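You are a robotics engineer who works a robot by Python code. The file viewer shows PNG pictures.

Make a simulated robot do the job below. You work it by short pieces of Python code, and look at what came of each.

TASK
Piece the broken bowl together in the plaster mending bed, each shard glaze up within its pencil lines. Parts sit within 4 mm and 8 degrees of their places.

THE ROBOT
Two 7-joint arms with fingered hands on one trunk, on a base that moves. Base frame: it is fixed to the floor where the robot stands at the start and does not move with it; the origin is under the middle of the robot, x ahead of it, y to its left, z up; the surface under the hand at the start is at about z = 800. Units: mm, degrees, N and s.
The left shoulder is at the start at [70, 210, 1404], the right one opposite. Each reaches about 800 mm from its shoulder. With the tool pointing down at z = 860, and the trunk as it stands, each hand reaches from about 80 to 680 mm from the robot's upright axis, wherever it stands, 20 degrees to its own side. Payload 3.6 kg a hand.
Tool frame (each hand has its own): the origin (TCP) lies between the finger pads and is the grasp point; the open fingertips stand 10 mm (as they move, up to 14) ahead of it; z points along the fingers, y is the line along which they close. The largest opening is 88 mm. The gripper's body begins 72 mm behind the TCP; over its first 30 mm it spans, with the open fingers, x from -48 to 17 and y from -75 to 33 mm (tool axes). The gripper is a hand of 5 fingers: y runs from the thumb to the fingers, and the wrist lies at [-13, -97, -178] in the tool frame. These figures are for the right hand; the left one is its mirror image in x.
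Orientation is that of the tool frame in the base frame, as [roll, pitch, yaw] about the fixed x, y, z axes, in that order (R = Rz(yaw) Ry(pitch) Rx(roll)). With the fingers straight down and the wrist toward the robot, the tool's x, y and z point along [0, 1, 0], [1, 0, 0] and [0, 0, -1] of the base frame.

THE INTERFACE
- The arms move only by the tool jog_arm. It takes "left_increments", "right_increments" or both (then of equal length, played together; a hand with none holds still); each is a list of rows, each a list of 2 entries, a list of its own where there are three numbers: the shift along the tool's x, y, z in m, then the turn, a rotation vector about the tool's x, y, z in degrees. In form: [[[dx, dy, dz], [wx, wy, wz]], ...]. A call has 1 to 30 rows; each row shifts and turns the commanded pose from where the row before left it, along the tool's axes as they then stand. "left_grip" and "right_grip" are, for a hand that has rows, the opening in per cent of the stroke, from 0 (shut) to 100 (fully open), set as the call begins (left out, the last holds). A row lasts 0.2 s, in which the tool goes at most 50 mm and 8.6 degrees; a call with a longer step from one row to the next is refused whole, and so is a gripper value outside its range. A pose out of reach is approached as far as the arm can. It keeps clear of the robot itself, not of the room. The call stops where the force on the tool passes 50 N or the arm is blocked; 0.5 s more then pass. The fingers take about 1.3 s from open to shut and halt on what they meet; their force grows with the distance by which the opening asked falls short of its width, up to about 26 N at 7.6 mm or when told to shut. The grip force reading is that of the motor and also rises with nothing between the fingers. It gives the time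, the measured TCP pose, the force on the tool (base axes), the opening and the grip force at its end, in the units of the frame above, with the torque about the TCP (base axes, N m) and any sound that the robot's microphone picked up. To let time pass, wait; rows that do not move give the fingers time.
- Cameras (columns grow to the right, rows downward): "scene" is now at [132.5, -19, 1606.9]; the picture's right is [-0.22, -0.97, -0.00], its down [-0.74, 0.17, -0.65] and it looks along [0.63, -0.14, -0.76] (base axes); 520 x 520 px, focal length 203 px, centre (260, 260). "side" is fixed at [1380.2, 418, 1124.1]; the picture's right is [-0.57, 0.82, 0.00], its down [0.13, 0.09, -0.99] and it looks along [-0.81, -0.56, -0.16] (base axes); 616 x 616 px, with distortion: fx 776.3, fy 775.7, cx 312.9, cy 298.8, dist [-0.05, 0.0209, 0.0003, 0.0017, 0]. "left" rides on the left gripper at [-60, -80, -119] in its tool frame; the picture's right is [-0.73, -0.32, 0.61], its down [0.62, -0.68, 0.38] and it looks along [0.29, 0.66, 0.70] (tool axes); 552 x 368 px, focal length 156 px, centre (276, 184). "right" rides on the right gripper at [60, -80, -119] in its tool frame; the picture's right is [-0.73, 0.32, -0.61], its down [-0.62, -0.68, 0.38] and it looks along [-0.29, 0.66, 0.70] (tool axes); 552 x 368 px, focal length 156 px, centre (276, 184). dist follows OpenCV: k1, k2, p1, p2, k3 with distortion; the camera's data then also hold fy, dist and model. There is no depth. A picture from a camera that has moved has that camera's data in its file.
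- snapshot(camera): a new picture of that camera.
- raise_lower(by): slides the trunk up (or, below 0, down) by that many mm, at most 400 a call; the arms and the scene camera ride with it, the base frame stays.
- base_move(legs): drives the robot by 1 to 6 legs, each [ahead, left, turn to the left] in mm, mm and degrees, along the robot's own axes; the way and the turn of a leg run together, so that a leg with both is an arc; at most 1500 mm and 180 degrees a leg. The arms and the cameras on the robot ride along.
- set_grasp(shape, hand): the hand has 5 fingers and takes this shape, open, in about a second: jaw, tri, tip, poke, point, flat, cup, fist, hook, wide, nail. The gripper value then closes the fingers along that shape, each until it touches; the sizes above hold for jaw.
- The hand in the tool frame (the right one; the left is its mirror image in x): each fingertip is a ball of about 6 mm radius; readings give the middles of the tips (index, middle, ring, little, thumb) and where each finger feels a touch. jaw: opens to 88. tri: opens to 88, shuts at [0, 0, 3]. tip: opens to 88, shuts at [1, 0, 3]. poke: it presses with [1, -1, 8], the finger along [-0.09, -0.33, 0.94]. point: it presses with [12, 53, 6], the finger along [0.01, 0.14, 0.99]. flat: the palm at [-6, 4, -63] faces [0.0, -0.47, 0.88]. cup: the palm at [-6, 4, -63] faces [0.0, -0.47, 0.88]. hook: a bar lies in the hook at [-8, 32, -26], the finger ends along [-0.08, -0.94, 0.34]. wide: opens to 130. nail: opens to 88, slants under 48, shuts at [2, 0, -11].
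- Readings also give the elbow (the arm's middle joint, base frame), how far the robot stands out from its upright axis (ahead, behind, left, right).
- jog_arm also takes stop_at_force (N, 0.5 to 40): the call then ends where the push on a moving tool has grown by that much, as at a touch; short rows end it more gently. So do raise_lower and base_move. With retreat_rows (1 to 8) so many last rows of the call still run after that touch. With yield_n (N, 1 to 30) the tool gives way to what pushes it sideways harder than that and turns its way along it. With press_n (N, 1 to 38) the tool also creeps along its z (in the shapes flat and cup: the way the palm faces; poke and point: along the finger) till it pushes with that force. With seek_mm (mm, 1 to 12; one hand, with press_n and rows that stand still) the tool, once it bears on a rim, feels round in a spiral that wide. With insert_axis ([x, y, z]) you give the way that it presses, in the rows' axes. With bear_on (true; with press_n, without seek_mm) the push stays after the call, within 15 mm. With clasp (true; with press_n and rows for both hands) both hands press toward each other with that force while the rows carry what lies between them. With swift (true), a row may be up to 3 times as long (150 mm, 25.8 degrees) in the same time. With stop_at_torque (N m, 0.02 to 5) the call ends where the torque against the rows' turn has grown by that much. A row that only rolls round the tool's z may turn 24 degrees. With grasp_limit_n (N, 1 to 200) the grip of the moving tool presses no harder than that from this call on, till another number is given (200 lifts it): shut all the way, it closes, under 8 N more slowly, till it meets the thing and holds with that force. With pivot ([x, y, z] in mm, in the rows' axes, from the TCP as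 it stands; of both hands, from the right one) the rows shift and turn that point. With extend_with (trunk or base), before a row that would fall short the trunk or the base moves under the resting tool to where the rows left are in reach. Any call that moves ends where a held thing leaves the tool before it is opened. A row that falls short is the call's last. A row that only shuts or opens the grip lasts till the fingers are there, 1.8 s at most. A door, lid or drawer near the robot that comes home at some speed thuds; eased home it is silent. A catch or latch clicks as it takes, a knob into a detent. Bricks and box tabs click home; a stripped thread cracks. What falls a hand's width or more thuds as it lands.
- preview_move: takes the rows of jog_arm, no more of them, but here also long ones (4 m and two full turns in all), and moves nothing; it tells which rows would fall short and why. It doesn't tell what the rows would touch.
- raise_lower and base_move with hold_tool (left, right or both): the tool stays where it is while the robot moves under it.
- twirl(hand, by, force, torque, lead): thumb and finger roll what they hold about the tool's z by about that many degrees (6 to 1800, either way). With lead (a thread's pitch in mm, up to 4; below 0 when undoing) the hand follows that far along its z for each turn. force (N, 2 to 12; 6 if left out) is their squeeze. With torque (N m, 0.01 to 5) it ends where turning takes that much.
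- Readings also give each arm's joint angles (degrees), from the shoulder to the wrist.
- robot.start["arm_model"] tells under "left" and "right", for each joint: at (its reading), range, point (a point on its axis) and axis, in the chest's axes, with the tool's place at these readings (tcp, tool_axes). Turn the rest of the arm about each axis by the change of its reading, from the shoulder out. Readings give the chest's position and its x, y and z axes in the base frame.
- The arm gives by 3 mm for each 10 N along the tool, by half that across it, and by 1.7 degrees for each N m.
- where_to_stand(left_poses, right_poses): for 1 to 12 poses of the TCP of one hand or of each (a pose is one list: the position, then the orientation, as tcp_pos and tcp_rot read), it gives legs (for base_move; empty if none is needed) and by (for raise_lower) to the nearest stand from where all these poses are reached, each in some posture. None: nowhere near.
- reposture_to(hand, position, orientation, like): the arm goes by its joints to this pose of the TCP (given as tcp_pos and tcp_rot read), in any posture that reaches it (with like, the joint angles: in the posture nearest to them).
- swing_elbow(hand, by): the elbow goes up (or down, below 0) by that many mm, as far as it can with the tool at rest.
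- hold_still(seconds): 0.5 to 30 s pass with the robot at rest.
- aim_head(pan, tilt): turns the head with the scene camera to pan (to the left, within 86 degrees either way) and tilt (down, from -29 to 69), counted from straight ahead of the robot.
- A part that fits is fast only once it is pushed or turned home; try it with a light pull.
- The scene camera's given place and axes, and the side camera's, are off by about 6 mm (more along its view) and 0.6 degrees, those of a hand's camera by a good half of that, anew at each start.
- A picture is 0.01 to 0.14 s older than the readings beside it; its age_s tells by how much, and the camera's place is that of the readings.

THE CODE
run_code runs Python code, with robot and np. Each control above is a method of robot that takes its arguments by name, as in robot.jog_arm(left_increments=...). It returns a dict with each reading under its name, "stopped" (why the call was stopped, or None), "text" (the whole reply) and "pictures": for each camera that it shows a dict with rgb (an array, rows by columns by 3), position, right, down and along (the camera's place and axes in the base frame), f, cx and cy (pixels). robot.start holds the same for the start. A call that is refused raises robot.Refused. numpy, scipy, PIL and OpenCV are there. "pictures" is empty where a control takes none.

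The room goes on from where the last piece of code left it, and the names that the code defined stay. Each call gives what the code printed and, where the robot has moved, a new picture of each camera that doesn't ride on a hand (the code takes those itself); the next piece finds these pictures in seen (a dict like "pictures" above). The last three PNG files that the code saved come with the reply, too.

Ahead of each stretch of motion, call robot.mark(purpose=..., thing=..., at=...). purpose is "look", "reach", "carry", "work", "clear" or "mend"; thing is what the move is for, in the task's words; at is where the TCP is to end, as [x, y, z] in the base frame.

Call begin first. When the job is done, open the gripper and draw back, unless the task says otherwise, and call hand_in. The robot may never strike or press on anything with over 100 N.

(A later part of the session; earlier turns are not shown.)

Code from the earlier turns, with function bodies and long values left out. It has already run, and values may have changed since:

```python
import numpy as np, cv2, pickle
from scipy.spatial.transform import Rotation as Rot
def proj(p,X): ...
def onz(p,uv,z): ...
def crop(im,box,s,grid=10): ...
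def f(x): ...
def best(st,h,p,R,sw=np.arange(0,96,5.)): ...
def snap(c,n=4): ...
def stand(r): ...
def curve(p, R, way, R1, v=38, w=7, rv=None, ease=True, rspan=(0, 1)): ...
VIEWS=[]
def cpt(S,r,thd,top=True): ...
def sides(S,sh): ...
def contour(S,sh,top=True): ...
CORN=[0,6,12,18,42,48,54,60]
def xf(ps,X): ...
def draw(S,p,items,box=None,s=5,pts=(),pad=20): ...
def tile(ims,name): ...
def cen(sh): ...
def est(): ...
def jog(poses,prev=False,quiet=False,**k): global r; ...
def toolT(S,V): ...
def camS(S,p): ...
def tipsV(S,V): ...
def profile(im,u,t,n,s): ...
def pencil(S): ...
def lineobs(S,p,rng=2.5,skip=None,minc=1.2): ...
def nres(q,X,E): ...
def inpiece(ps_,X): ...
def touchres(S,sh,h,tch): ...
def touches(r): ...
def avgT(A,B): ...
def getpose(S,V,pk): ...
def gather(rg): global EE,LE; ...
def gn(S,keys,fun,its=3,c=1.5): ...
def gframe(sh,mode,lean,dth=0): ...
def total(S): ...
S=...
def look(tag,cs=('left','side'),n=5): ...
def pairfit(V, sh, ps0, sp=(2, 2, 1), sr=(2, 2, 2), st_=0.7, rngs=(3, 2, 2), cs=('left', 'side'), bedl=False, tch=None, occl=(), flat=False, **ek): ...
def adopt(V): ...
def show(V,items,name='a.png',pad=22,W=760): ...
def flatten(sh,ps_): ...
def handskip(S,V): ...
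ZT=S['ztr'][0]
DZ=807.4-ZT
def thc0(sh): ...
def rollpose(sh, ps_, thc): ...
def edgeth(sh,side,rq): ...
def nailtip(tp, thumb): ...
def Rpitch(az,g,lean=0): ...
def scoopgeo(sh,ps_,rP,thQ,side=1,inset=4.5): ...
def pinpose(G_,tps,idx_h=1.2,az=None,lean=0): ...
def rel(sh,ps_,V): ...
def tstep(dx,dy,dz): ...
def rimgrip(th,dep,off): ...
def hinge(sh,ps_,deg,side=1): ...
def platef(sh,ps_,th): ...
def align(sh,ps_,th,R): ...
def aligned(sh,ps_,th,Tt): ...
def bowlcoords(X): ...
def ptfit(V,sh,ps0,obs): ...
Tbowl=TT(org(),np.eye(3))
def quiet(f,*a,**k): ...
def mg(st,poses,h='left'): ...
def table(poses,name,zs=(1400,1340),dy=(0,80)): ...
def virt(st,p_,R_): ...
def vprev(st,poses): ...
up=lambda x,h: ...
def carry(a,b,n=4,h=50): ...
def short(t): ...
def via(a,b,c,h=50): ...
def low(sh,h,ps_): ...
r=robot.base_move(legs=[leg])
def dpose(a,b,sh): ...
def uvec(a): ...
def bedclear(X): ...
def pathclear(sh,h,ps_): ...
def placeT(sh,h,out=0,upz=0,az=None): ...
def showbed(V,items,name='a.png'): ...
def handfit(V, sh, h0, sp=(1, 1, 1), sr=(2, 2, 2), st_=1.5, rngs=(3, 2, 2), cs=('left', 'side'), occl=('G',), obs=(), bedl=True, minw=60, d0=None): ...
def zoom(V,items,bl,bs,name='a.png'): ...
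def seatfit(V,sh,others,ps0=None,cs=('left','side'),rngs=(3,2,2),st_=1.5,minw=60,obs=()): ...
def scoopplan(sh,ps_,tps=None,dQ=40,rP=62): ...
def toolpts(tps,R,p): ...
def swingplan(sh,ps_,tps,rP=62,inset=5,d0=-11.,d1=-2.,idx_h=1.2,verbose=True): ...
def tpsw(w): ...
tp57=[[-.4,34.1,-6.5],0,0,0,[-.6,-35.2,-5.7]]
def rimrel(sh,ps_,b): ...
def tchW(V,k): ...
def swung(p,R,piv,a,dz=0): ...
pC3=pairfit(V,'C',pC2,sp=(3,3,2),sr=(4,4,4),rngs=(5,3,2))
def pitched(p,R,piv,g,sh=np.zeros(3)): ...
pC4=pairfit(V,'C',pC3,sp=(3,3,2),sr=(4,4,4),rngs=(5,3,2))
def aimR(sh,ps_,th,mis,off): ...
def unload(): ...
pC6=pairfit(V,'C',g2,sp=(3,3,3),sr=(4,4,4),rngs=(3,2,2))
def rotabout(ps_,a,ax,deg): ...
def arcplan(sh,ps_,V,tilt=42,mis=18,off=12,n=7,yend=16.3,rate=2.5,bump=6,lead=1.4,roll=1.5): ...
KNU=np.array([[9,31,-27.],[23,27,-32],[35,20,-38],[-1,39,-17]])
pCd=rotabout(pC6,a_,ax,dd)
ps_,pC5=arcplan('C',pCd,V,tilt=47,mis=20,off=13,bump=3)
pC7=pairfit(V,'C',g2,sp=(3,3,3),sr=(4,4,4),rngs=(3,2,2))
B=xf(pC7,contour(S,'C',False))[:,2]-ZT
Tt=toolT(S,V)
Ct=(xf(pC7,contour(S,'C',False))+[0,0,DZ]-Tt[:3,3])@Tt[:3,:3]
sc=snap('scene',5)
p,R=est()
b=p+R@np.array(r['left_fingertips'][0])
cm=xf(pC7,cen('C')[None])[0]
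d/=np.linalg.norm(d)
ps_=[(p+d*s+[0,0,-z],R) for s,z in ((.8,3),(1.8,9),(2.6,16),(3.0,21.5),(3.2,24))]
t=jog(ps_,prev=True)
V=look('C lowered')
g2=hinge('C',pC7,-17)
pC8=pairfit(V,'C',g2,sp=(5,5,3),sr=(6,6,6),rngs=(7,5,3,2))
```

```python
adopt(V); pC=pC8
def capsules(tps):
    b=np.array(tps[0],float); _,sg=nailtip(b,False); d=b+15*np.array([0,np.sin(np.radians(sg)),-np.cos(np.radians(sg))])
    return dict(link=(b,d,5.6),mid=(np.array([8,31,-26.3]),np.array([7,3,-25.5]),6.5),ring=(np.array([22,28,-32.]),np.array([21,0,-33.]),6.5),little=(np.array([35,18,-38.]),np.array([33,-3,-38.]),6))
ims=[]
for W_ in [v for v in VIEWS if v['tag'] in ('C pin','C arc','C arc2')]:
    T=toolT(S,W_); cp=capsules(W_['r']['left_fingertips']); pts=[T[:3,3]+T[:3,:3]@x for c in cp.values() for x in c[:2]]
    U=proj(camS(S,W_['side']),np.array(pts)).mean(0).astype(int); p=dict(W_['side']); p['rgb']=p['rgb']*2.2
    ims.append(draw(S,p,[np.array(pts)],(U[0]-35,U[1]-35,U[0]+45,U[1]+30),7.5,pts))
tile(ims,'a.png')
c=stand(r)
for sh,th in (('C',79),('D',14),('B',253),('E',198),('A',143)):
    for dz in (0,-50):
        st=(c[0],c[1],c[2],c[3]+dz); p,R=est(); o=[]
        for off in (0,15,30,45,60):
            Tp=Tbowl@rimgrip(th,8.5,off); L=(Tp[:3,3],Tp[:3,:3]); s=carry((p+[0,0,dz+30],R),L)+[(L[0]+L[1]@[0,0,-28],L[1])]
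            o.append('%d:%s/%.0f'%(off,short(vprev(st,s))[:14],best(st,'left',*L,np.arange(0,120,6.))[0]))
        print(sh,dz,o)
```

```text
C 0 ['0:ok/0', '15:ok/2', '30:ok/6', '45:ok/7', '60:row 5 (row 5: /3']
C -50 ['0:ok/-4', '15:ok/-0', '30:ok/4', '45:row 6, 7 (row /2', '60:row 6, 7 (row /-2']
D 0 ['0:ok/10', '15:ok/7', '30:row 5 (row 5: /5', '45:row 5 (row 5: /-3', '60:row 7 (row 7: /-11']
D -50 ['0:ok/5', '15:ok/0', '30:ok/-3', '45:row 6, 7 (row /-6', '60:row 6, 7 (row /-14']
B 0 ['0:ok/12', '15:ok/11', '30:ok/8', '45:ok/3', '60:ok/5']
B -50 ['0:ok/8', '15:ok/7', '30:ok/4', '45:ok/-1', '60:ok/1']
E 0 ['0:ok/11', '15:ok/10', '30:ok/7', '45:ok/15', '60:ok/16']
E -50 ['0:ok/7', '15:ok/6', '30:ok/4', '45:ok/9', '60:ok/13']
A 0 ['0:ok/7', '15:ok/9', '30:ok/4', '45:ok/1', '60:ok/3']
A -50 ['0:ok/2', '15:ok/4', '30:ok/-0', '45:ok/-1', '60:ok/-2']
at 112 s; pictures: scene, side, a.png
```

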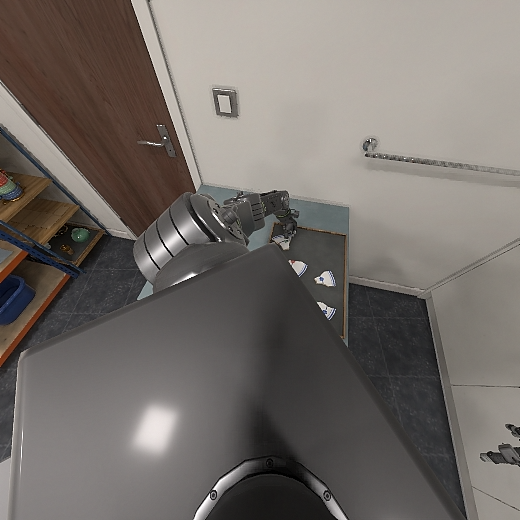

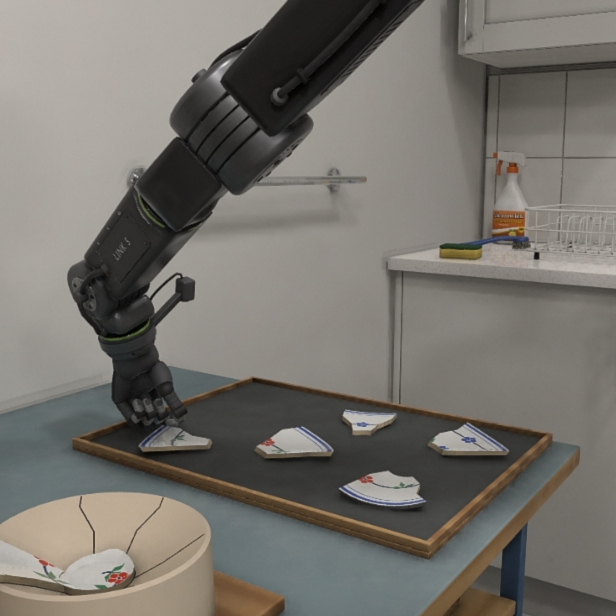

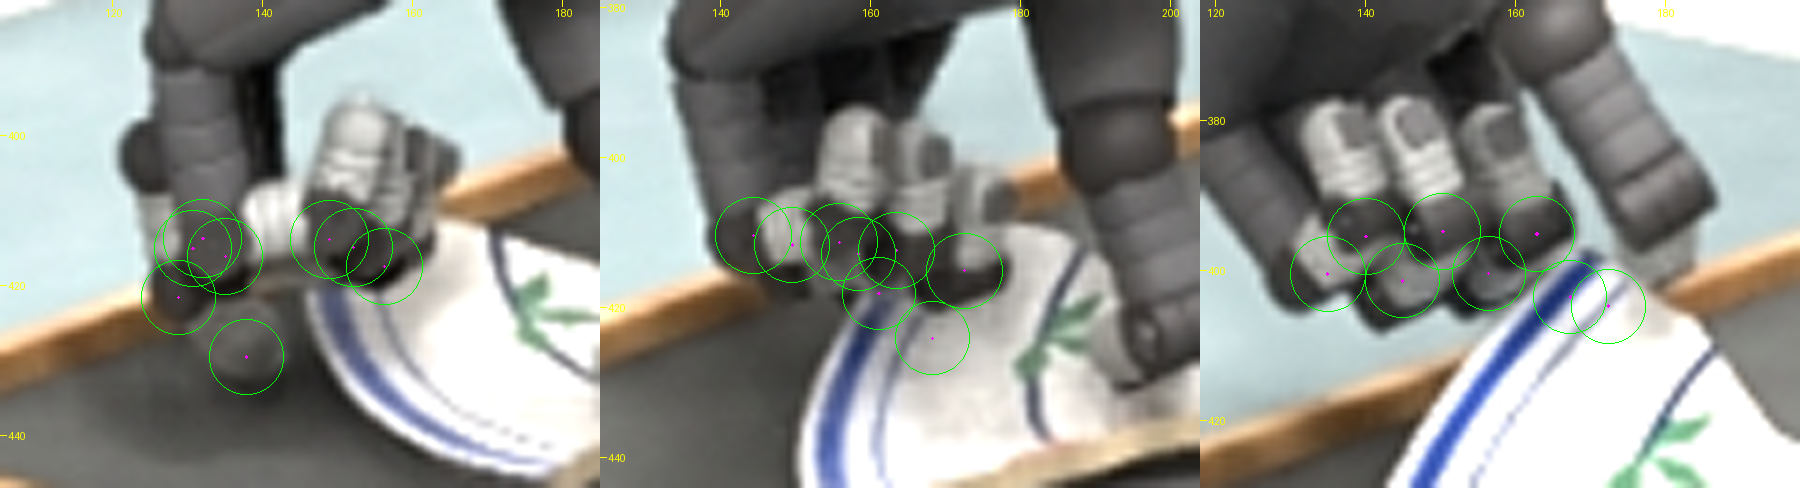

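```python
def solid(sh):
    rl,tl,rr,tr=sides(S,sh); P_=[]
    for q in np.r_[np.arange(50,86,1.5),np.arange(86,89.5,.7),S['m'][0]]:
        t=np.arange(np.interp(q,rr,tr),np.interp(q,rl,tl),.5); P_+= [cpt(S,np.full(len(t),q),t),cpt(S,np.full(len(t),q),t,False)]
    return np.vstack(P_)
SOL={k:solid(k) for k in 'ABCDE'}
def segdist(X,a,b): d=b-a; t=np.clip((X-a)@d/(d@d),0,1); return np.linalg.norm(X-a-t[:,None]*d,axis=1).min()
RAIL=[(np.array([8,38,-26.3]),np.array([7,4,-26.]),6.5),(np.array([22,34,-32.]),np.array([21,0,-33.]),6.5)]
def clear(sh,ps_,p,R,tip):
    X=(xf(ps_,SOL[sh])+[0,0,DZ]-p)@R; a,b,rd=capsules([tip])['link']
    return segdist(X,a,b)-rd,min(segdist(X,a,b)-rd for a,b,rd in RAIL)
def rest(sh,ps0,Rk,tip,th,dep,H):
    # hand pose that carries the shard (hinged by H) on the index, ball at angle th and depth dep
    q_=hinge(sh,ps0,H); s_,t_,n_=platef(sh,q_,th); c=xf(q_,cpt(S,S['m'][0],th,False)[None])[0]-s_*dep+[0,0,DZ]
    h=5.5
    for i in range(5):
        p=c-n_*h-Rk@tip; cl=clear(sh,q_,p,Rk,tip); h-=cl[0]
    return p,q_,h,cl[1]
GC=swingplan('C',pC,tp57,62); az=GC['az1']; tip=np.array([-1,26.,-10.6])
for dep in (2.5,4,5.5):
    print('depth',dep)
    for (g,ln,daz,H) in [(2,0,0,0),(10,0,0,1),(20,0,0,3),(30,0,0,8),(30,-10,5,8),(30,-20,10,8),(2,-15,0,0),(10,-15,0,1),(20,-15,0,3),(30,-15,0,8),(10,0,-12,1),(10,0,15,1)]:
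        Rk=Rpitch(az+daz,g,ln); p_,q_,h,cl=rest('C',GC['pr'],Rk,tip,78.5,dep+g*.04,H)
        print('  g %d lean %d daz %d H %d: rail clear %.1f ball below %.1f over tray %.1f tilt %.0f'%(g,ln,daz,H,cl,h,(p_+Rk@tip)[2]-ZT-DZ,np.degrees(np.arccos(platef('C',q_,78.5)[2][2]))),'mis,off',np.round(align('C',q_,78.5,Rk)))
for W_ in [v for v in VIEWS if v['tag'] in ('C tuck2','C tuck3','C arc')]:
    T=toolT(S,W_); print(W_['tag'],clear('C',{'C tuck2':pC3,'C tuck3':pC4,'C arc':pC6}[W_['tag']],T[:3,3],T[:3,:3],np.array(W_['r']['left_fingertips'][0])))
```

```text
thP 122.7 right corner 68.8 start az,depth,th,gap,ball [-113.33  -11.     82.44   10.12    8.68] mid [-121.48   -5.     77.87   12.57    8.68] end [-125.37   -2.     75.62   13.85    8.68]
depth 2.5
  g 2 lean 0 daz 0 H 0: rail clear -0.5 ball below 5.6 over tray 6.7 tilt 22 mis,off [68. 54.]
  g 10 lean 0 daz 0 H 1: rail clear -0.7 ball below 5.6 over tray 7.9 tilt 23 mis,off [60. 53.]
  g 20 lean 0 daz 0 H 3: rail clear -0.7 ball below 5.6 over tray 10.4 tilt 24 mis,off [48. 52.]
  g 30 lean 0 daz 0 H 8: rail clear -0.4 ball below 5.6 over tray 16.4 tilt 29 mis,off [33. 50.]
  g 30 lean -10 daz 5 H 8: rail clear -0.0 ball below 5.6 over tray 16.4 tilt 29 mis,off [34. 37.]
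  g 30 lean -20 daz 10 H 8: rail clear -0.4 ball below 5.6 over tray 16.4 tilt 29 mis,off [36. 23.]
  g 2 lean -15 daz 0 H 0: rail clear -1.2 ball below 5.6 over tray 6.7 tilt 22 mis,off [68. 39.]
  g 10 lean -15 daz 0 H 1: rail clear -0.8 ball below 5.6 over tray 7.9 tilt 23 mis,off [60. 38.]
  g 20 lean -15 daz 0 H 3: rail clear -0.4 ball below 5.6 over tray 10.4 tilt 24 mis,off [48. 37.]
  g 30 lean -15 daz 0 H 8: rail clear 0.3 ball below 5.6 over tray 16.4 tilt 29 mis,off [33. 35.]
  g 10 lean 0 daz -12 H 1: rail clear -0.7 ball below 5.6 over tray 7.9 tilt 23 mis,off [58. 62.]
  g 10 lean 0 daz 15 H 1: rail clear -0.7 ball below 5.6 over tray 7.9 tilt 23 mis,off [63. 42.]
depth 4
  g 2 lean 0 daz 0 H 0: rail clear -1.2 ball below 5.6 over tray 6.5 tilt 22 mis,off [68. 54.]
  g 10 lean 0 daz 0 H 1: rail clear -1.6 ball below 5.6 over tray 7.7 tilt 23 mis,off [60. 53.]
  g 20 lean 0 daz 0 H 3: rail clear -1.8 ball below 5.6 over tray 10.2 tilt 24 mis,off [48. 52.]
  g 30 lean 0 daz 0 H 8: rail clear -1.7 ball below 5.5 over tray 16.1 tilt 29 mis,off [33. 50.]
  g 30 lean -10 daz 5 H 8: rail clear -1.3 ball below 5.5 over tray 16.1 tilt 29 mis,off [34. 37.]
  g 30 lean -20 daz 10 H 8: rail clear -1.7 ball below 5.5 over tray 16.1 tilt 29 mis,off [36. 23.]
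  g 2 lean -15 daz 0 H 0: rail clear -1.9 ball below 5.6 over tray 6.5 tilt 22 mis,off [68. 39.]
  g 10 lean -15 daz 0 H 1: rail clear -1.7 ball below 5.6 over tray 7.7 tilt 23 mis,off [60. 38.]
  g 20 lean -15 daz 0 H 3: rail clear -1.5 ball below 5.6 over tray 10.2 tilt 24 mis,off [48. 37.]
  g 30 lean -15 daz 0 H 8: rail clear -1.0 ball below 5.5 over tray 16.1 tilt 29 mis,off [33. 35.]
  g 10 lean 0 daz -12 H 1: rail clear -1.8 ball below 5.6 over tray 7.7 tilt 23 mis,off [58. 62.]
  g 10 lean 0 daz 15 H 1: rail clear -1.4 ball below 5.6 over tray 7.7 tilt 23 mis,off [63. 42.]
depth 5.5
  g 2 lean 0 daz 0 H 0: rail clear -1.9 ball below 5.6 over tray 6.4 tilt 22 mis,off [68. 54.]
  g 10 lean 0 daz 0 H 1: rail clear -2.5 ball below 5.6 over tray 7.5 tilt 23 mis,off [60. 53.]
  g 20 lean 0 daz 0 H 3: rail clear -2.9 ball below 5.6 over tray 9.9 tilt 24 mis,off [48. 52.]
  g 30 lean 0 daz 0 H 8: rail clear -3.0 ball below 5.5 over tray 15.8 tilt 29 mis,off [33. 50.]
  g 30 lean -10 daz 5 H 8: rail clear -2.5 ball below 5.5 over tray 15.8 tilt 29 mis,off [34. 37.]
  g 30 lean -20 daz 10 H 8: rail clear -2.9 ball below 5.5 over tray 15.8 tilt 29 mis,off [36. 23.]
  g 2 lean -15 daz 0 H 0: rail clear -2.6 ball below 5.6 over tray 6.4 tilt 22 mis,off [68. 39.]
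  g 10 lean -15 daz 0 H 1: rail clear -2.6 ball below 5.6 over tray 7.5 tilt 23 mis,off [60. 38.]
  g 20 lean -15 daz 0 H 3: rail clear -2.6 ball below 5.6 over tray 9.9 tilt 24 mis,off [48. 37.]
  g 30 lean -15 daz 0 H 8: rail clear -2.3 ball below 5.5 over tray 15.8 tilt 29 mis,off [33. 35.]
  g 10 lean 0 daz -12 H 1: rail clear -2.8 ball below 5.6 over tray 7.5 tilt 23 mis,off [58. 62.]
  g 10 lean 0 daz 15 H 1: rail clear -2.1 ball below 5.6 over tray 7.5 tilt 23 mis,off [63. 42.]
C tuck2 (np.float64(1.2111394986752266), np.float64(-0.13875744851612115))
C tuck3 (np.float64(-0.5948585298550935), np.float64(-0.26491271505009717))
C arc (np.float64(-0.5435680089598431), np.float64(-0.5359436314054493))
at 112 s; pictures: none, as the robot has not moved
```

```python
GC=swingplan('C',pC,tp57,62,d1=0.); print('corners rolled',xf(GC['pr'],contour(S,'C',False))[[42,60,18]])
print('wall inner foot',onz(camS(S,V['left']),[(222,275.5),(250,304),(262,316)],ZT+7))
def leanplan(sh,ps0,b,R0,tip0,az,g=30,lean=-12,daz=6,H=10,n=5,yend=26.,roll=2.,rate=2.5,lead=1.4):
    bl=inpiece(ps0,b)[0]; th=np.degrees(np.arctan2(bl[1],bl[0])); g0=np.degrees(np.arcsin(-R0[2,1])); out=[]
    for k in range(1,n+1):
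        t=k/n; t=.7*t+.3*(3*t*t-2*t**3); q_=hinge(sh,ps0,H*t); Rk=Rpitch(az+daz*t*t,g0+(g-g0)*t,lean*t*t)
        ty=max(yend,tip0[1]-lead-rate*k); tip=np.array([-1,ty,np.interp(ty,[25,28.5,34.1],[-10.8,-10.3,-6.5])])
        bk=xf(q_,bl[None])[0]+platef(sh,q_,th)[2]*1.5*min(1,k/2)-uvec(az)*roll*t; out.append((bk-Rk@tip,Rk))
    print('tilt %.0f'%np.degrees(np.arccos(platef(sh,q_,th)[2][2])),'mis,off',np.round(align(sh,q_,th,Rk)),'ball',bk[2]-ZT-DZ,'knuckles',(out[-1][0]+np.array([x[0] for x in RAIL]+[[35,25,-38]])@Rk.T)[:,2]-ZT-DZ)
    return out,q_
p1,R1,g=pinpose(GC,tp57,1.4,az=GC['az0']); p2,R2,g=pinpose(GC,tp57,1.4,az=GC['az1'])
for g_,ln,dz_ in ((30,-12,6),(32,-18,8),(30,-5,0)):
    ps_,q_=leanplan('C',GC['pr'],p2+R2@np.array(tp57[0]),R2,tp57[0],GC['az1'],g_,ln,dz_); pe,Re=ps_[-1]
    p,R=est(); seq=[(p+[0,0,20],R),(p1+[0,0,12],R1),(p1,R1),(p2,R2)]+ps_+[(pe+Re@[0,18,.6],Re),(pe+Re@[0,18,.6]+[0,0,30],Re)]
    print(short(jog(seq,prev=True)),best(stand(r),'left',*seq[-2])[1][:7])
```

```text
thP 122.7 right corner 68.8 start az,depth,th,gap,ball [-113.33  -11.     82.44   10.12    8.68] mid [-121.48   -5.     77.87   12.57    8.68] end [-127.87    0.     74.17   14.7     8.68]
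corners rolled [[ 814.21 -197.28  809.66]
 [ 749.45 -157.9   808.87]
 [ 734.74 -242.82  826.9 ]]
wall inner foot [[ 817.12 -229.68  815.83]
 [ 818.76 -194.79  815.83]
 [ 819.29 -180.93  815.83]]
tilt 32 mis,off [32. 34.] ball 23.207417424863024 knuckles [28.84 33.15 40.39]
ok [ 31.89  25.67  34.85  31.18  12.68 -69.13 -23.23]
tilt 32 mis,off [30. 26.] ball 23.207417424863024 knuckles [27.11 30.15 36.36]
Traceback (most recent call last):
  File "code104", line 15, in <module>
    print(short(jog(seq,prev=True)),best(stand(r),'left',*seq[-2])[1][:7])
                                    ~~~~~~~~~~~~~~~~~~~~~~~~~~~~~~~~~^^^^
TypeError: 'NoneType' object is not subscriptable
at 112 s; pictures: scene, side
```

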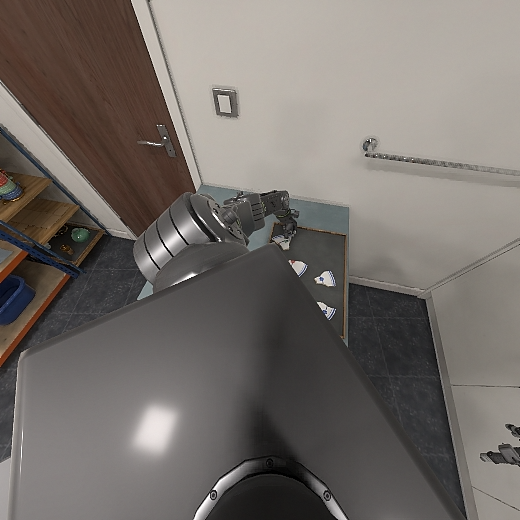

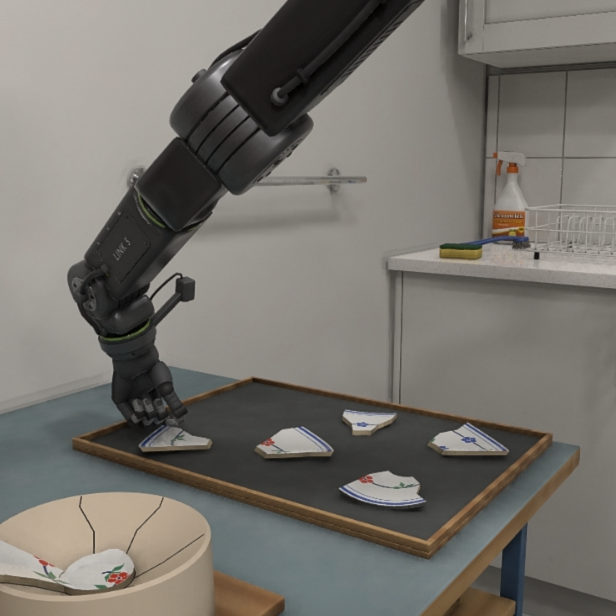

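```python
p,R=est(); p1,R1,g=pinpose(GC,tp57,1.6,az=GC['az0']); rv=Rot.from_matrix(R1@R.T).as_rotvec(); Rm=Rot.from_rotvec(rv*.6).as_matrix()@R
pm=(p+p1)/2; pm[2]=835
ps_=curve(p,R,[p+[0,0,12],pm],Rm,v=14,w=8,rspan=(.25,1)); assert jog(ps_,prev=True).startswith('every')
robot.mark(purpose='mend',thing='shard of the bowl (take it anew)',at=p1.round().tolist())
jog(ps_)
p,R=est(); ps_=curve(p,R,[p1+[0,0,16]],R1,v=10,w=7); jog(ps_,left_grip=65,grasp_limit_n=200)
V=look('C hover3'); pC=pairfit(V,'C',pC,flat=True,sp=(2,2,1),sr=(4,4,3),rngs=(4,3,2)); rel('C',pC,V); show(V,[xf(pC,contour(S,'C'))])
```

```text
t 113.0 stop None pos [754.8, -220.5, 835.8] rot [-166.5, 8.1, -22.0] F [0.1, 0.0, 0.0] T [0.01, -0.03, -0.01] w 20.9 ff 0.0
  q [8.2, 56.1, -30.1, 66.8, 60.1, -36.5, 26.1] tips [-1.9, 17.6, -10.7] [-0.6, -17.2, -11.7] base [760.8, 435.6, -138.6] chest [756.9, 432.6, 1357.7] {}
  err [ 2.22 -1.55  0.8 ] [-0.41  0.21  0.01] rows 4 meanF None
t 114.1 stop None pos [769.2, -218.6, 828.0] rot [-176.3, 0.1, -23.5] F [-0.1, 0.1, -0.5] T [-0.03, -0.01, -0.02] w 57.4 ff 0.1
  q [-0.6, 55.3, -26.1, 74.4, 30.8, -31.8, 47.0] tips [0.1, 34.0, -4.6] [0.3, -35.1, -5.5] base [760.8, 435.6, -138.6] chest [756.6, 432.4, 1357.7] {}
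  err [-2.04  0.94 -0.11] [ 0.19  0.03 -0.17] rows 2 meanF None
fit C shift [0.47 0.43 0.05] turn [-1.3   2.56  0.4 ] tool [-0.28 -0.24 -0.44  0.01 -0.    0.01] n [39, 57]  rms 0.31
index: th 79.9 depth -10.5 height 19.6 | thumb: th 129.1 depth 29.1 height 23.7 | low line 98.7 tilt 31.6 tips over tray [22.3  27.61]
at 114 s; pictures: scene, side, a.png
```

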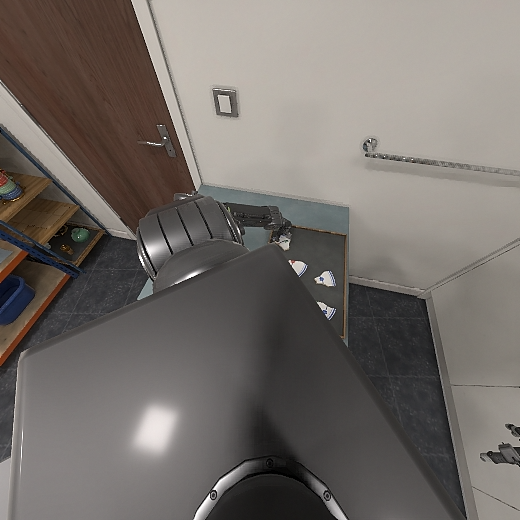

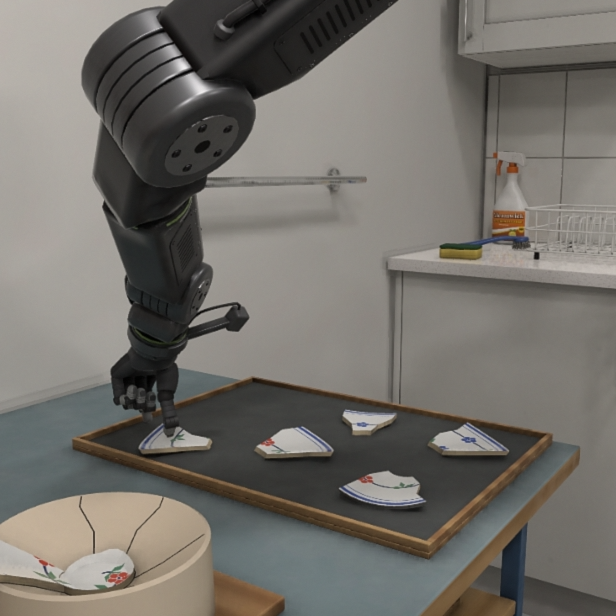

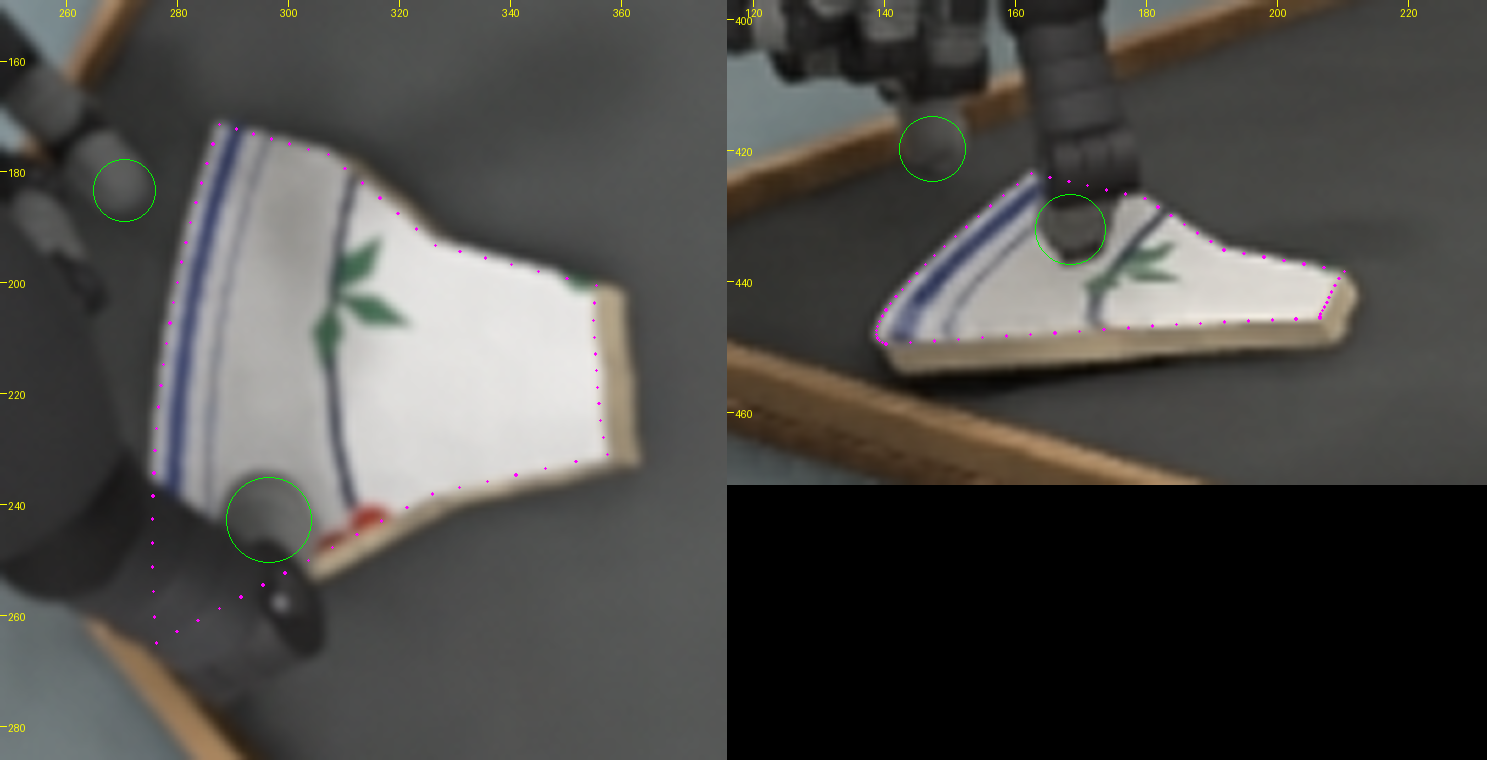

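```python
adopt(V); tp57=[[-.2,34.2,-6.0],0,0,0,[-.2,-35.2,-5.8]]
def pinswing(G_,press=3.0,idx_h=1.8):
    p1,R1,g=pinpose(G_,G_['tps'],idx_h,az=G_['az0']); piv=p1+R1@np.array([3.3,-33.8,0.6]); da=G_['az1']-G_['az0']; p,R=est()
    hz=p[2]-p1[2]; out=[(p1+[0,0,z],R1) for z in (hz*.72,hz*.42,hz*.14,-press*.5)]
    out+=[swung(p1,R1,piv,da*f,-press) for f in (.08,.4,.75,1)]
    return out
GC=swingplan('C',pC,tp57,62,d1=0.3); ps_=pinswing(GC); assert jog(ps_,prev=True).startswith('every')
robot.mark(purpose='mend',thing='shard of the bowl (index under its rim)',at=ps_[-1][0].round().tolist())
jog(ps_,stop_at_force=6)
V=look('C swung2'); pC2=pairfit(V,'C',GC['pr'],sp=(2,2,1),sr=(3,3,3),rngs=(4,3,2)); rel('C',pC2,V); show(V,[xf(pC2,contour(S,'C'))])
T=toolT(S,V); print('depth,th,gap,ball',rimrel('C',pC2,tipsV(S,V)[0]),clear('C',pC2,T[:3,3],T[:3,:3],np.array(r['left_fingertips'][0])))
```

```text
thP 122.7 right corner 68.8 start az,depth,th,gap,ball [-112.71  -11.     82.55   10.07    8.81] mid [-120.86   -5.     77.97   12.51    8.81] end [-127.58    0.3    74.11   14.74    8.81]
t 116.4 stop None pos [765.4, -213.4, 810.8] rot [-176.8, -0.2, -37.6] F [-0.3, -0.8, 4.1] T [0.07, -0.11, 0.06] w 57.1 ff 0.1
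  q [5.7, 58.1, -39.1, 68.8, 45.5, -19.9, 28.5] tips [0.1, 34.0, -4.6] [0.3, -35.1, -5.5] base [760.8, 435.6, -138.6] chest [757.7, 433.0, 1358.3] {'left_touch': [[-4.3, 40.0, -21.4], None, None, None, [3.1, -34.2, 1.2]]}
  err [1.14 0.45 1.34] [ 0.25 -0.45 -0.02] rows 8 meanF None
fit C shift [-0.98  0.9   0.45] turn [-0.71  1.19 -2.6 ] tool [-0.2  -0.04  0.18 -0.   -0.01 -0.  ] n [31, 45]  rms 0.39
index: th 78.4 depth 0.6 height -8.4 | thumb: th 125.9 depth 29.4 height 10.3 | low line 123.2 tilt 32.1 tips over tray [ 5.73 10.16]
depth,th,gap,ball [-0.69 76.03 14.91  5.73] (np.float64(0.7275516990800828), np.float64(2.7916643772822205))
at 116 s; pictures: scene, side, a.png
```

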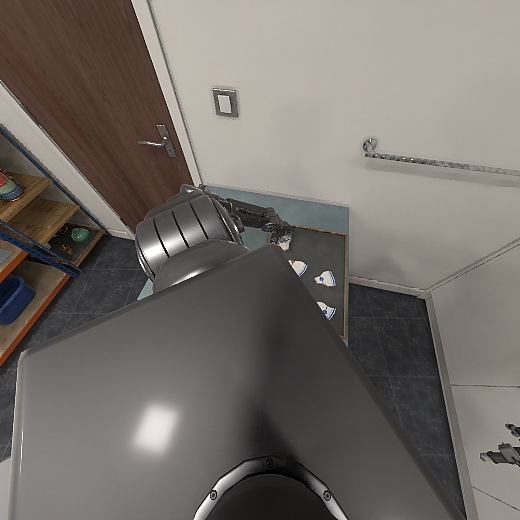

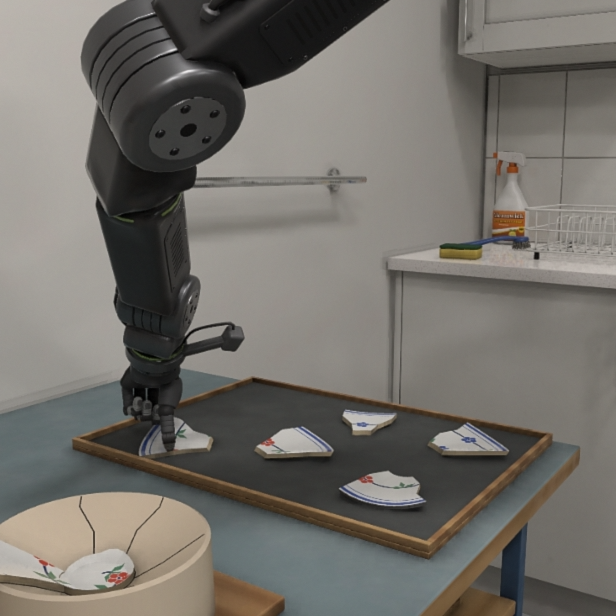

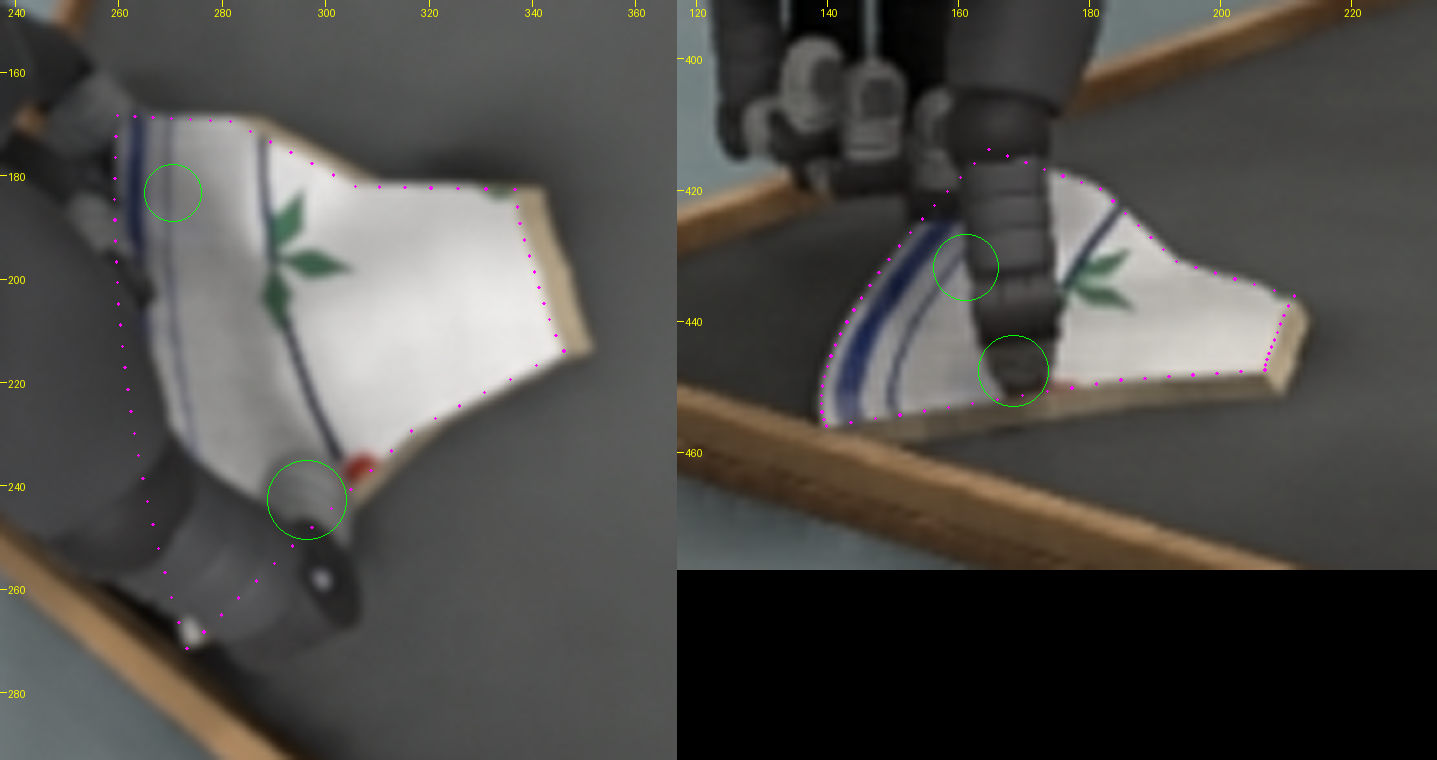

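```python
adopt(V); p,R=est(); tip0=np.array([0,34.2,-5.4]); azc=np.degrees(np.arctan2(R[1,1],R[0,1]))
def leanplan(sh,ps0,b,R0,tip,az,g=30,lean=-12,daz=6,H=8,n=5,roll=2.5,up=2.5):
    bl=inpiece(ps0,b)[0]; th=np.degrees(np.arctan2(bl[1],bl[0])); g0=np.degrees(np.arcsin(-R0[2,1])); out=[]
    for k in range(1,n+1):
        t=k/n; t=.7*t+.3*(3*t*t-2*t**3); q_=hinge(sh,ps0,H*t); Rk=Rpitch(az+daz*t*t,g0+(g-g0)*t,lean*t*t)
        bk=xf(q_,bl[None])[0]+platef(sh,q_,th)[2]*up*min(1,k/1.5)-uvec(az)*roll*t; out.append((bk-Rk@tip,Rk))
    print('tilt %.0f'%np.degrees(np.arccos(platef(sh,q_,th)[2][2])),'mis,off',np.round(align(sh,q_,th,Rk)),'ball',bk[2]-ZT-DZ,'knuckles',(out[-1][0]+np.array([x[0] for x in RAIL]+[[35,25,-38]])@Rk.T)[:,2]-ZT-DZ)
    return out,q_
ps_,pC5=leanplan('C',pC2,p+R@tip0,R,tip0,azc); unload(); pe,Re=ps_[-1]
t=jog(ps_+[(pe+Re@[0,27,5.5],Re)],prev=True); print(t[:200]); assert t.startswith('every')
robot.mark(purpose='reach',thing='shard of the bowl (raise its rim on the index)',at=pe.round().tolist())
jog(ps_)
V=look('C lean'); pC6=pairfit(V,'C',pC5,sp=(3,3,3),sr=(5,5,5),rngs=(5,3,2)); rel('C',pC6,V); show(V,[xf(pC6,contour(S,'C'))]); print(align('C',pC6,79,est()[1]))
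T=toolT(S,V); print(clear('C',pC6,T[:3,3],T[:3,:3],np.array(r['left_fingertips'][0])))
```

```text
tilt 30 mis,off [34. 34.] ball 18.98993371263998 knuckles [33.35 37.66 44.9 ]
every row is in reach
left fingertips at the last pose, as now bent (base frame): [[736.0, -254.0, 809.0], [756.0, -247.0, 856.0], [769.0, -254.0, 862.0], [778.0, -260.0, 865.0], [767.0, -203.0, 845.0
t 117.9 stop None pos [763.4, -209.8, 840.2] rot [-149.9, 10.4, -25.4] F [0.3, 0.2, 0.0] T [0.04, 0.04, -0.02] w 57.7 ff 0.1
  q [24.1, 54.9, -43.3, 51.4, 82.9, -52.0, 4.3] tips [0.1, 34.0, -4.6] [-0.3, -34.4, -5.4] base [760.8, 435.6, -138.6] chest [757.7, 432.5, 1359.3] {}
  err [ 0.83 -0.93  1.28] [-0.39  0.22  0.18] rows 5 meanF None
fit C shift [-0.02  7.13 -7.77] turn [ 13.88 -15.39  -4.4 ] tool [-1.21  0.42  0.04  0.    0.01  0.01] n [33, 28]  rms 0.75
index: th 77.4 depth -6.2 height 16.8 | thumb: th 125.3 depth 31.2 height 52.4 | low line 98.6 tilt 32.1 tips over tray [19.15 53.93]
(np.float64(53.4846876041867), np.float64(28.857522730357843))
(np.float64(6.741335366201724), np.float64(27.704208752998603))
at 119 s; pictures: scene, side, a.png
```

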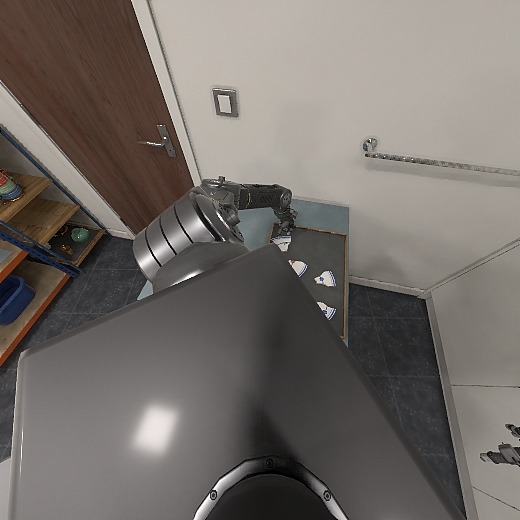

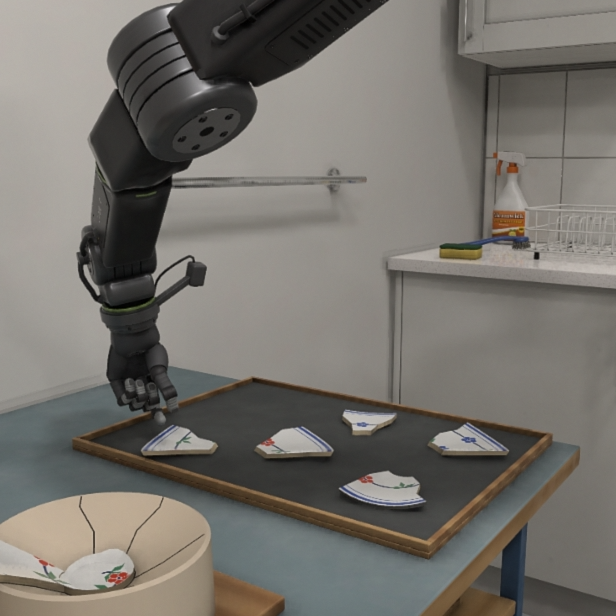

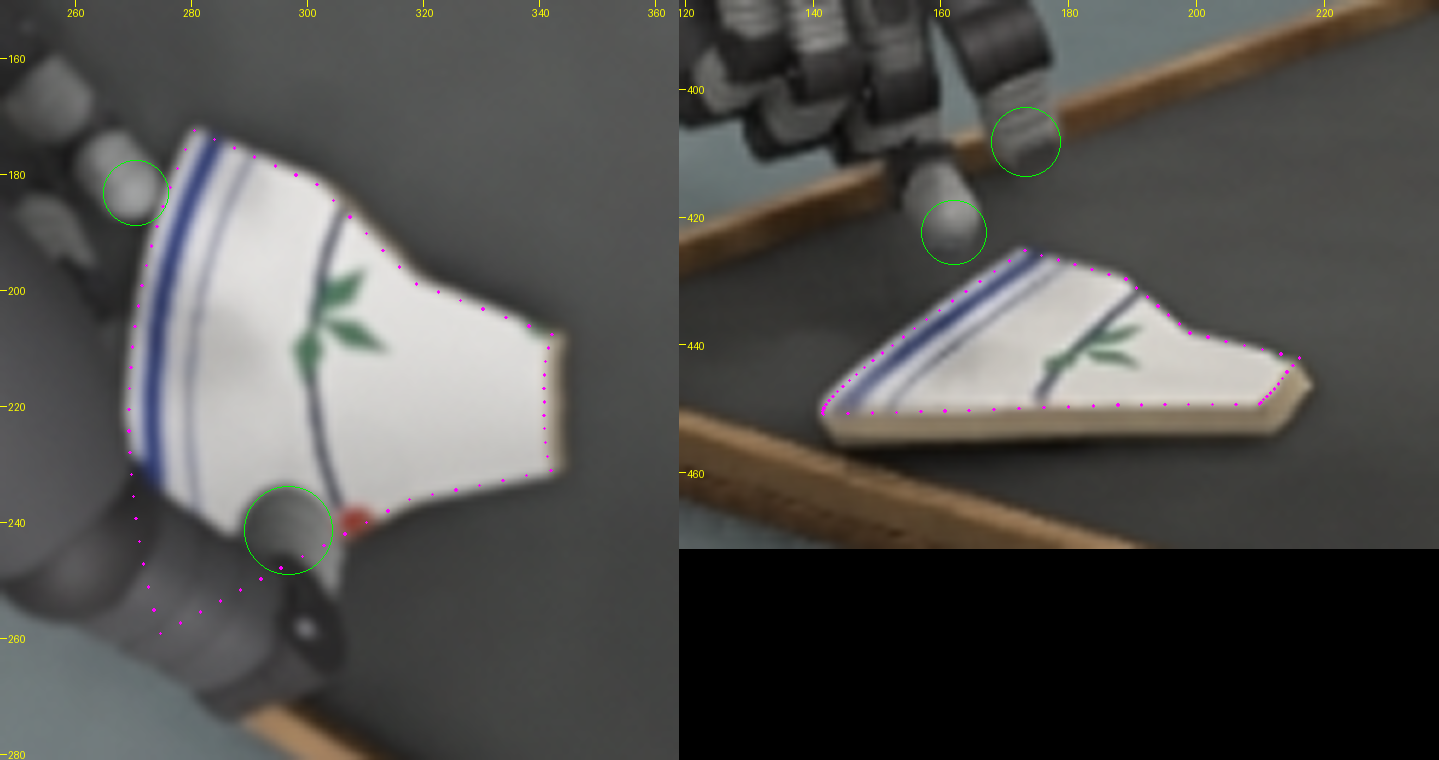

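```python
S.pop(V['id'],None); pC=pairfit(V,'C',pC6,flat=True,sp=(3,3,1),sr=(4,4,4),rngs=(3,2,2)); adopt(V)
GC=swingplan('C',pC,tp57,62,d1=-0.7); p1,R1,g=pinpose(GC,tp57,2.0,az=GC['az0']); p,R=est()
def pinswing(G_,press=3.0,idx_h=2.0,zs=(9,4,-1)):
    p1,R1,g=pinpose(G_,G_['tps'],idx_h,az=G_['az0']); piv=p1+R1@np.array([3.3,-33.8,0.6]); da=G_['az1']-G_['az0']
    return [(p1+[0,0,z],R1) for z in zs]+[swung(p1,R1,piv,da*f,-press) for f in (.08,.4,.75,1)]
a_=curve(p,R,[(p+p1)/2*[1,1,0]+[0,0,p[2]-3],p1+[0,0,14]],R1,v=10,w=8); b_=pinswing(GC)
print([np.round((x[0]+x[1]@np.array(tp57[0]))[2]-ZT-DZ) for x in a_],[np.round((x[0]+x[1]@np.array(tp57[4]))[2]-ZT-DZ) for x in a_])
p2,R2=b_[-1]; tipc=np.array([-1,27,-10.5]); l_,q_=leanplan('C',GC['pr'],p2+R2@[0,20,-4.5],R2,tipc,GC['az1'],g=32,lean=-10,daz=6,H=5); pe,Re=l_[-1]
t=jog(a_+b_+l_+[(pe+Re@[0,19,.6],Re)],prev=True); print(t[:200]); assert t.startswith('every')
robot.mark(purpose='mend',thing='shard of the bowl (index under its rim)',at=b_[-1][0].round().tolist())
jog(a_+b_,stop_at_force=7)
V=look('C swung3'); pC2=pairfit(V,'C',GC['pr'],sp=(2,2,1),sr=(3,3,3),rngs=(4,3,2)); rel('C',pC2,V); show(V,[xf(pC2,contour(S,'C'))])
T=toolT(S,V); print('depth,th,gap,ball',rimrel('C',pC2,tipsV(S,V)[0]),clear('C',pC2,T[:3,3],T[:3,:3],np.array(r['left_fingertips'][0])))
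```

```text
fit C shift [0.98 0.05 0.42] turn [-0.47 -0.13  0.1 ] tool [-0.25  0.42  0.22  0.    0.    0.01] n [34, 59]  rms 0.25
thP 122.7 right corner 68.8 start az,depth,th,gap,ball [-119.97  -11.     82.55   10.07    8.81] mid [-128.12   -5.     77.97   12.51    8.81] end [-133.62   -0.7    74.72   14.37    8.81]
[np.float64(22.0), np.float64(23.0), np.float64(24.0), np.float64(24.0), np.float64(24.0)] [np.float64(51.0), np.float64(46.0), np.float64(39.0), np.float64(32.0), np.float64(27.0)]
tilt 24 mis,off [37. 41.] ball 13.343441639972298 knuckles [19.38 24.2  32.07]
every row is in reach
left fingertips at the last pose, as now bent (base frame): [[743.0, -232.0, 802.0], [762.0, -228.0, 850.0], [773.0, -237.0, 856.0], [781.0, -244.0, 859.0], [779.0, -185.0, 839.0
t 122.4 stop None pos [765.8, -205.5, 811.8] rot [-177.3, 0.1, -43.6] F [0.2, -0.5, 4.4] T [0.12, -0.12, 0.03] w 57.4 ff 0.0
  q [15.6, 63.6, -59.6, 68.9, 49.5, -10.7, 31.9] tips [0.1, 34.0, -4.6] [-1.0, -34.7, -5.5] base [760.8, 435.6, -138.6] chest [756.9, 433.6, 1359.0] {'left_touch': [None, None, None, None, [3.4, -33.9, 2.1]]}
  err [ 0.76 -0.75  2.24] [ 0.18 -0.03  0.01] rows 12 meanF None
fit C shift [0.48 0.7  0.48] turn [-0.43  1.3  -0.3 ] tool [-0.21 -0.35  0.44  0.   -0.    0.  ] n [29, 46]  rms 0.37
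index: th 77.3 depth -0.3 height -8.4 | thumb: th 124.0 depth 29.9 height 10.6 | low line 123.1 tilt 32.3 tips over tray [ 6.46 10.5 ]
depth,th,gap,ball [-1.47 75.24 15.35  6.46] (np.float64(1.1855616256376313), np.float64(3.2237815802248964))
at 122 s; pictures: scene, side, a.png
```

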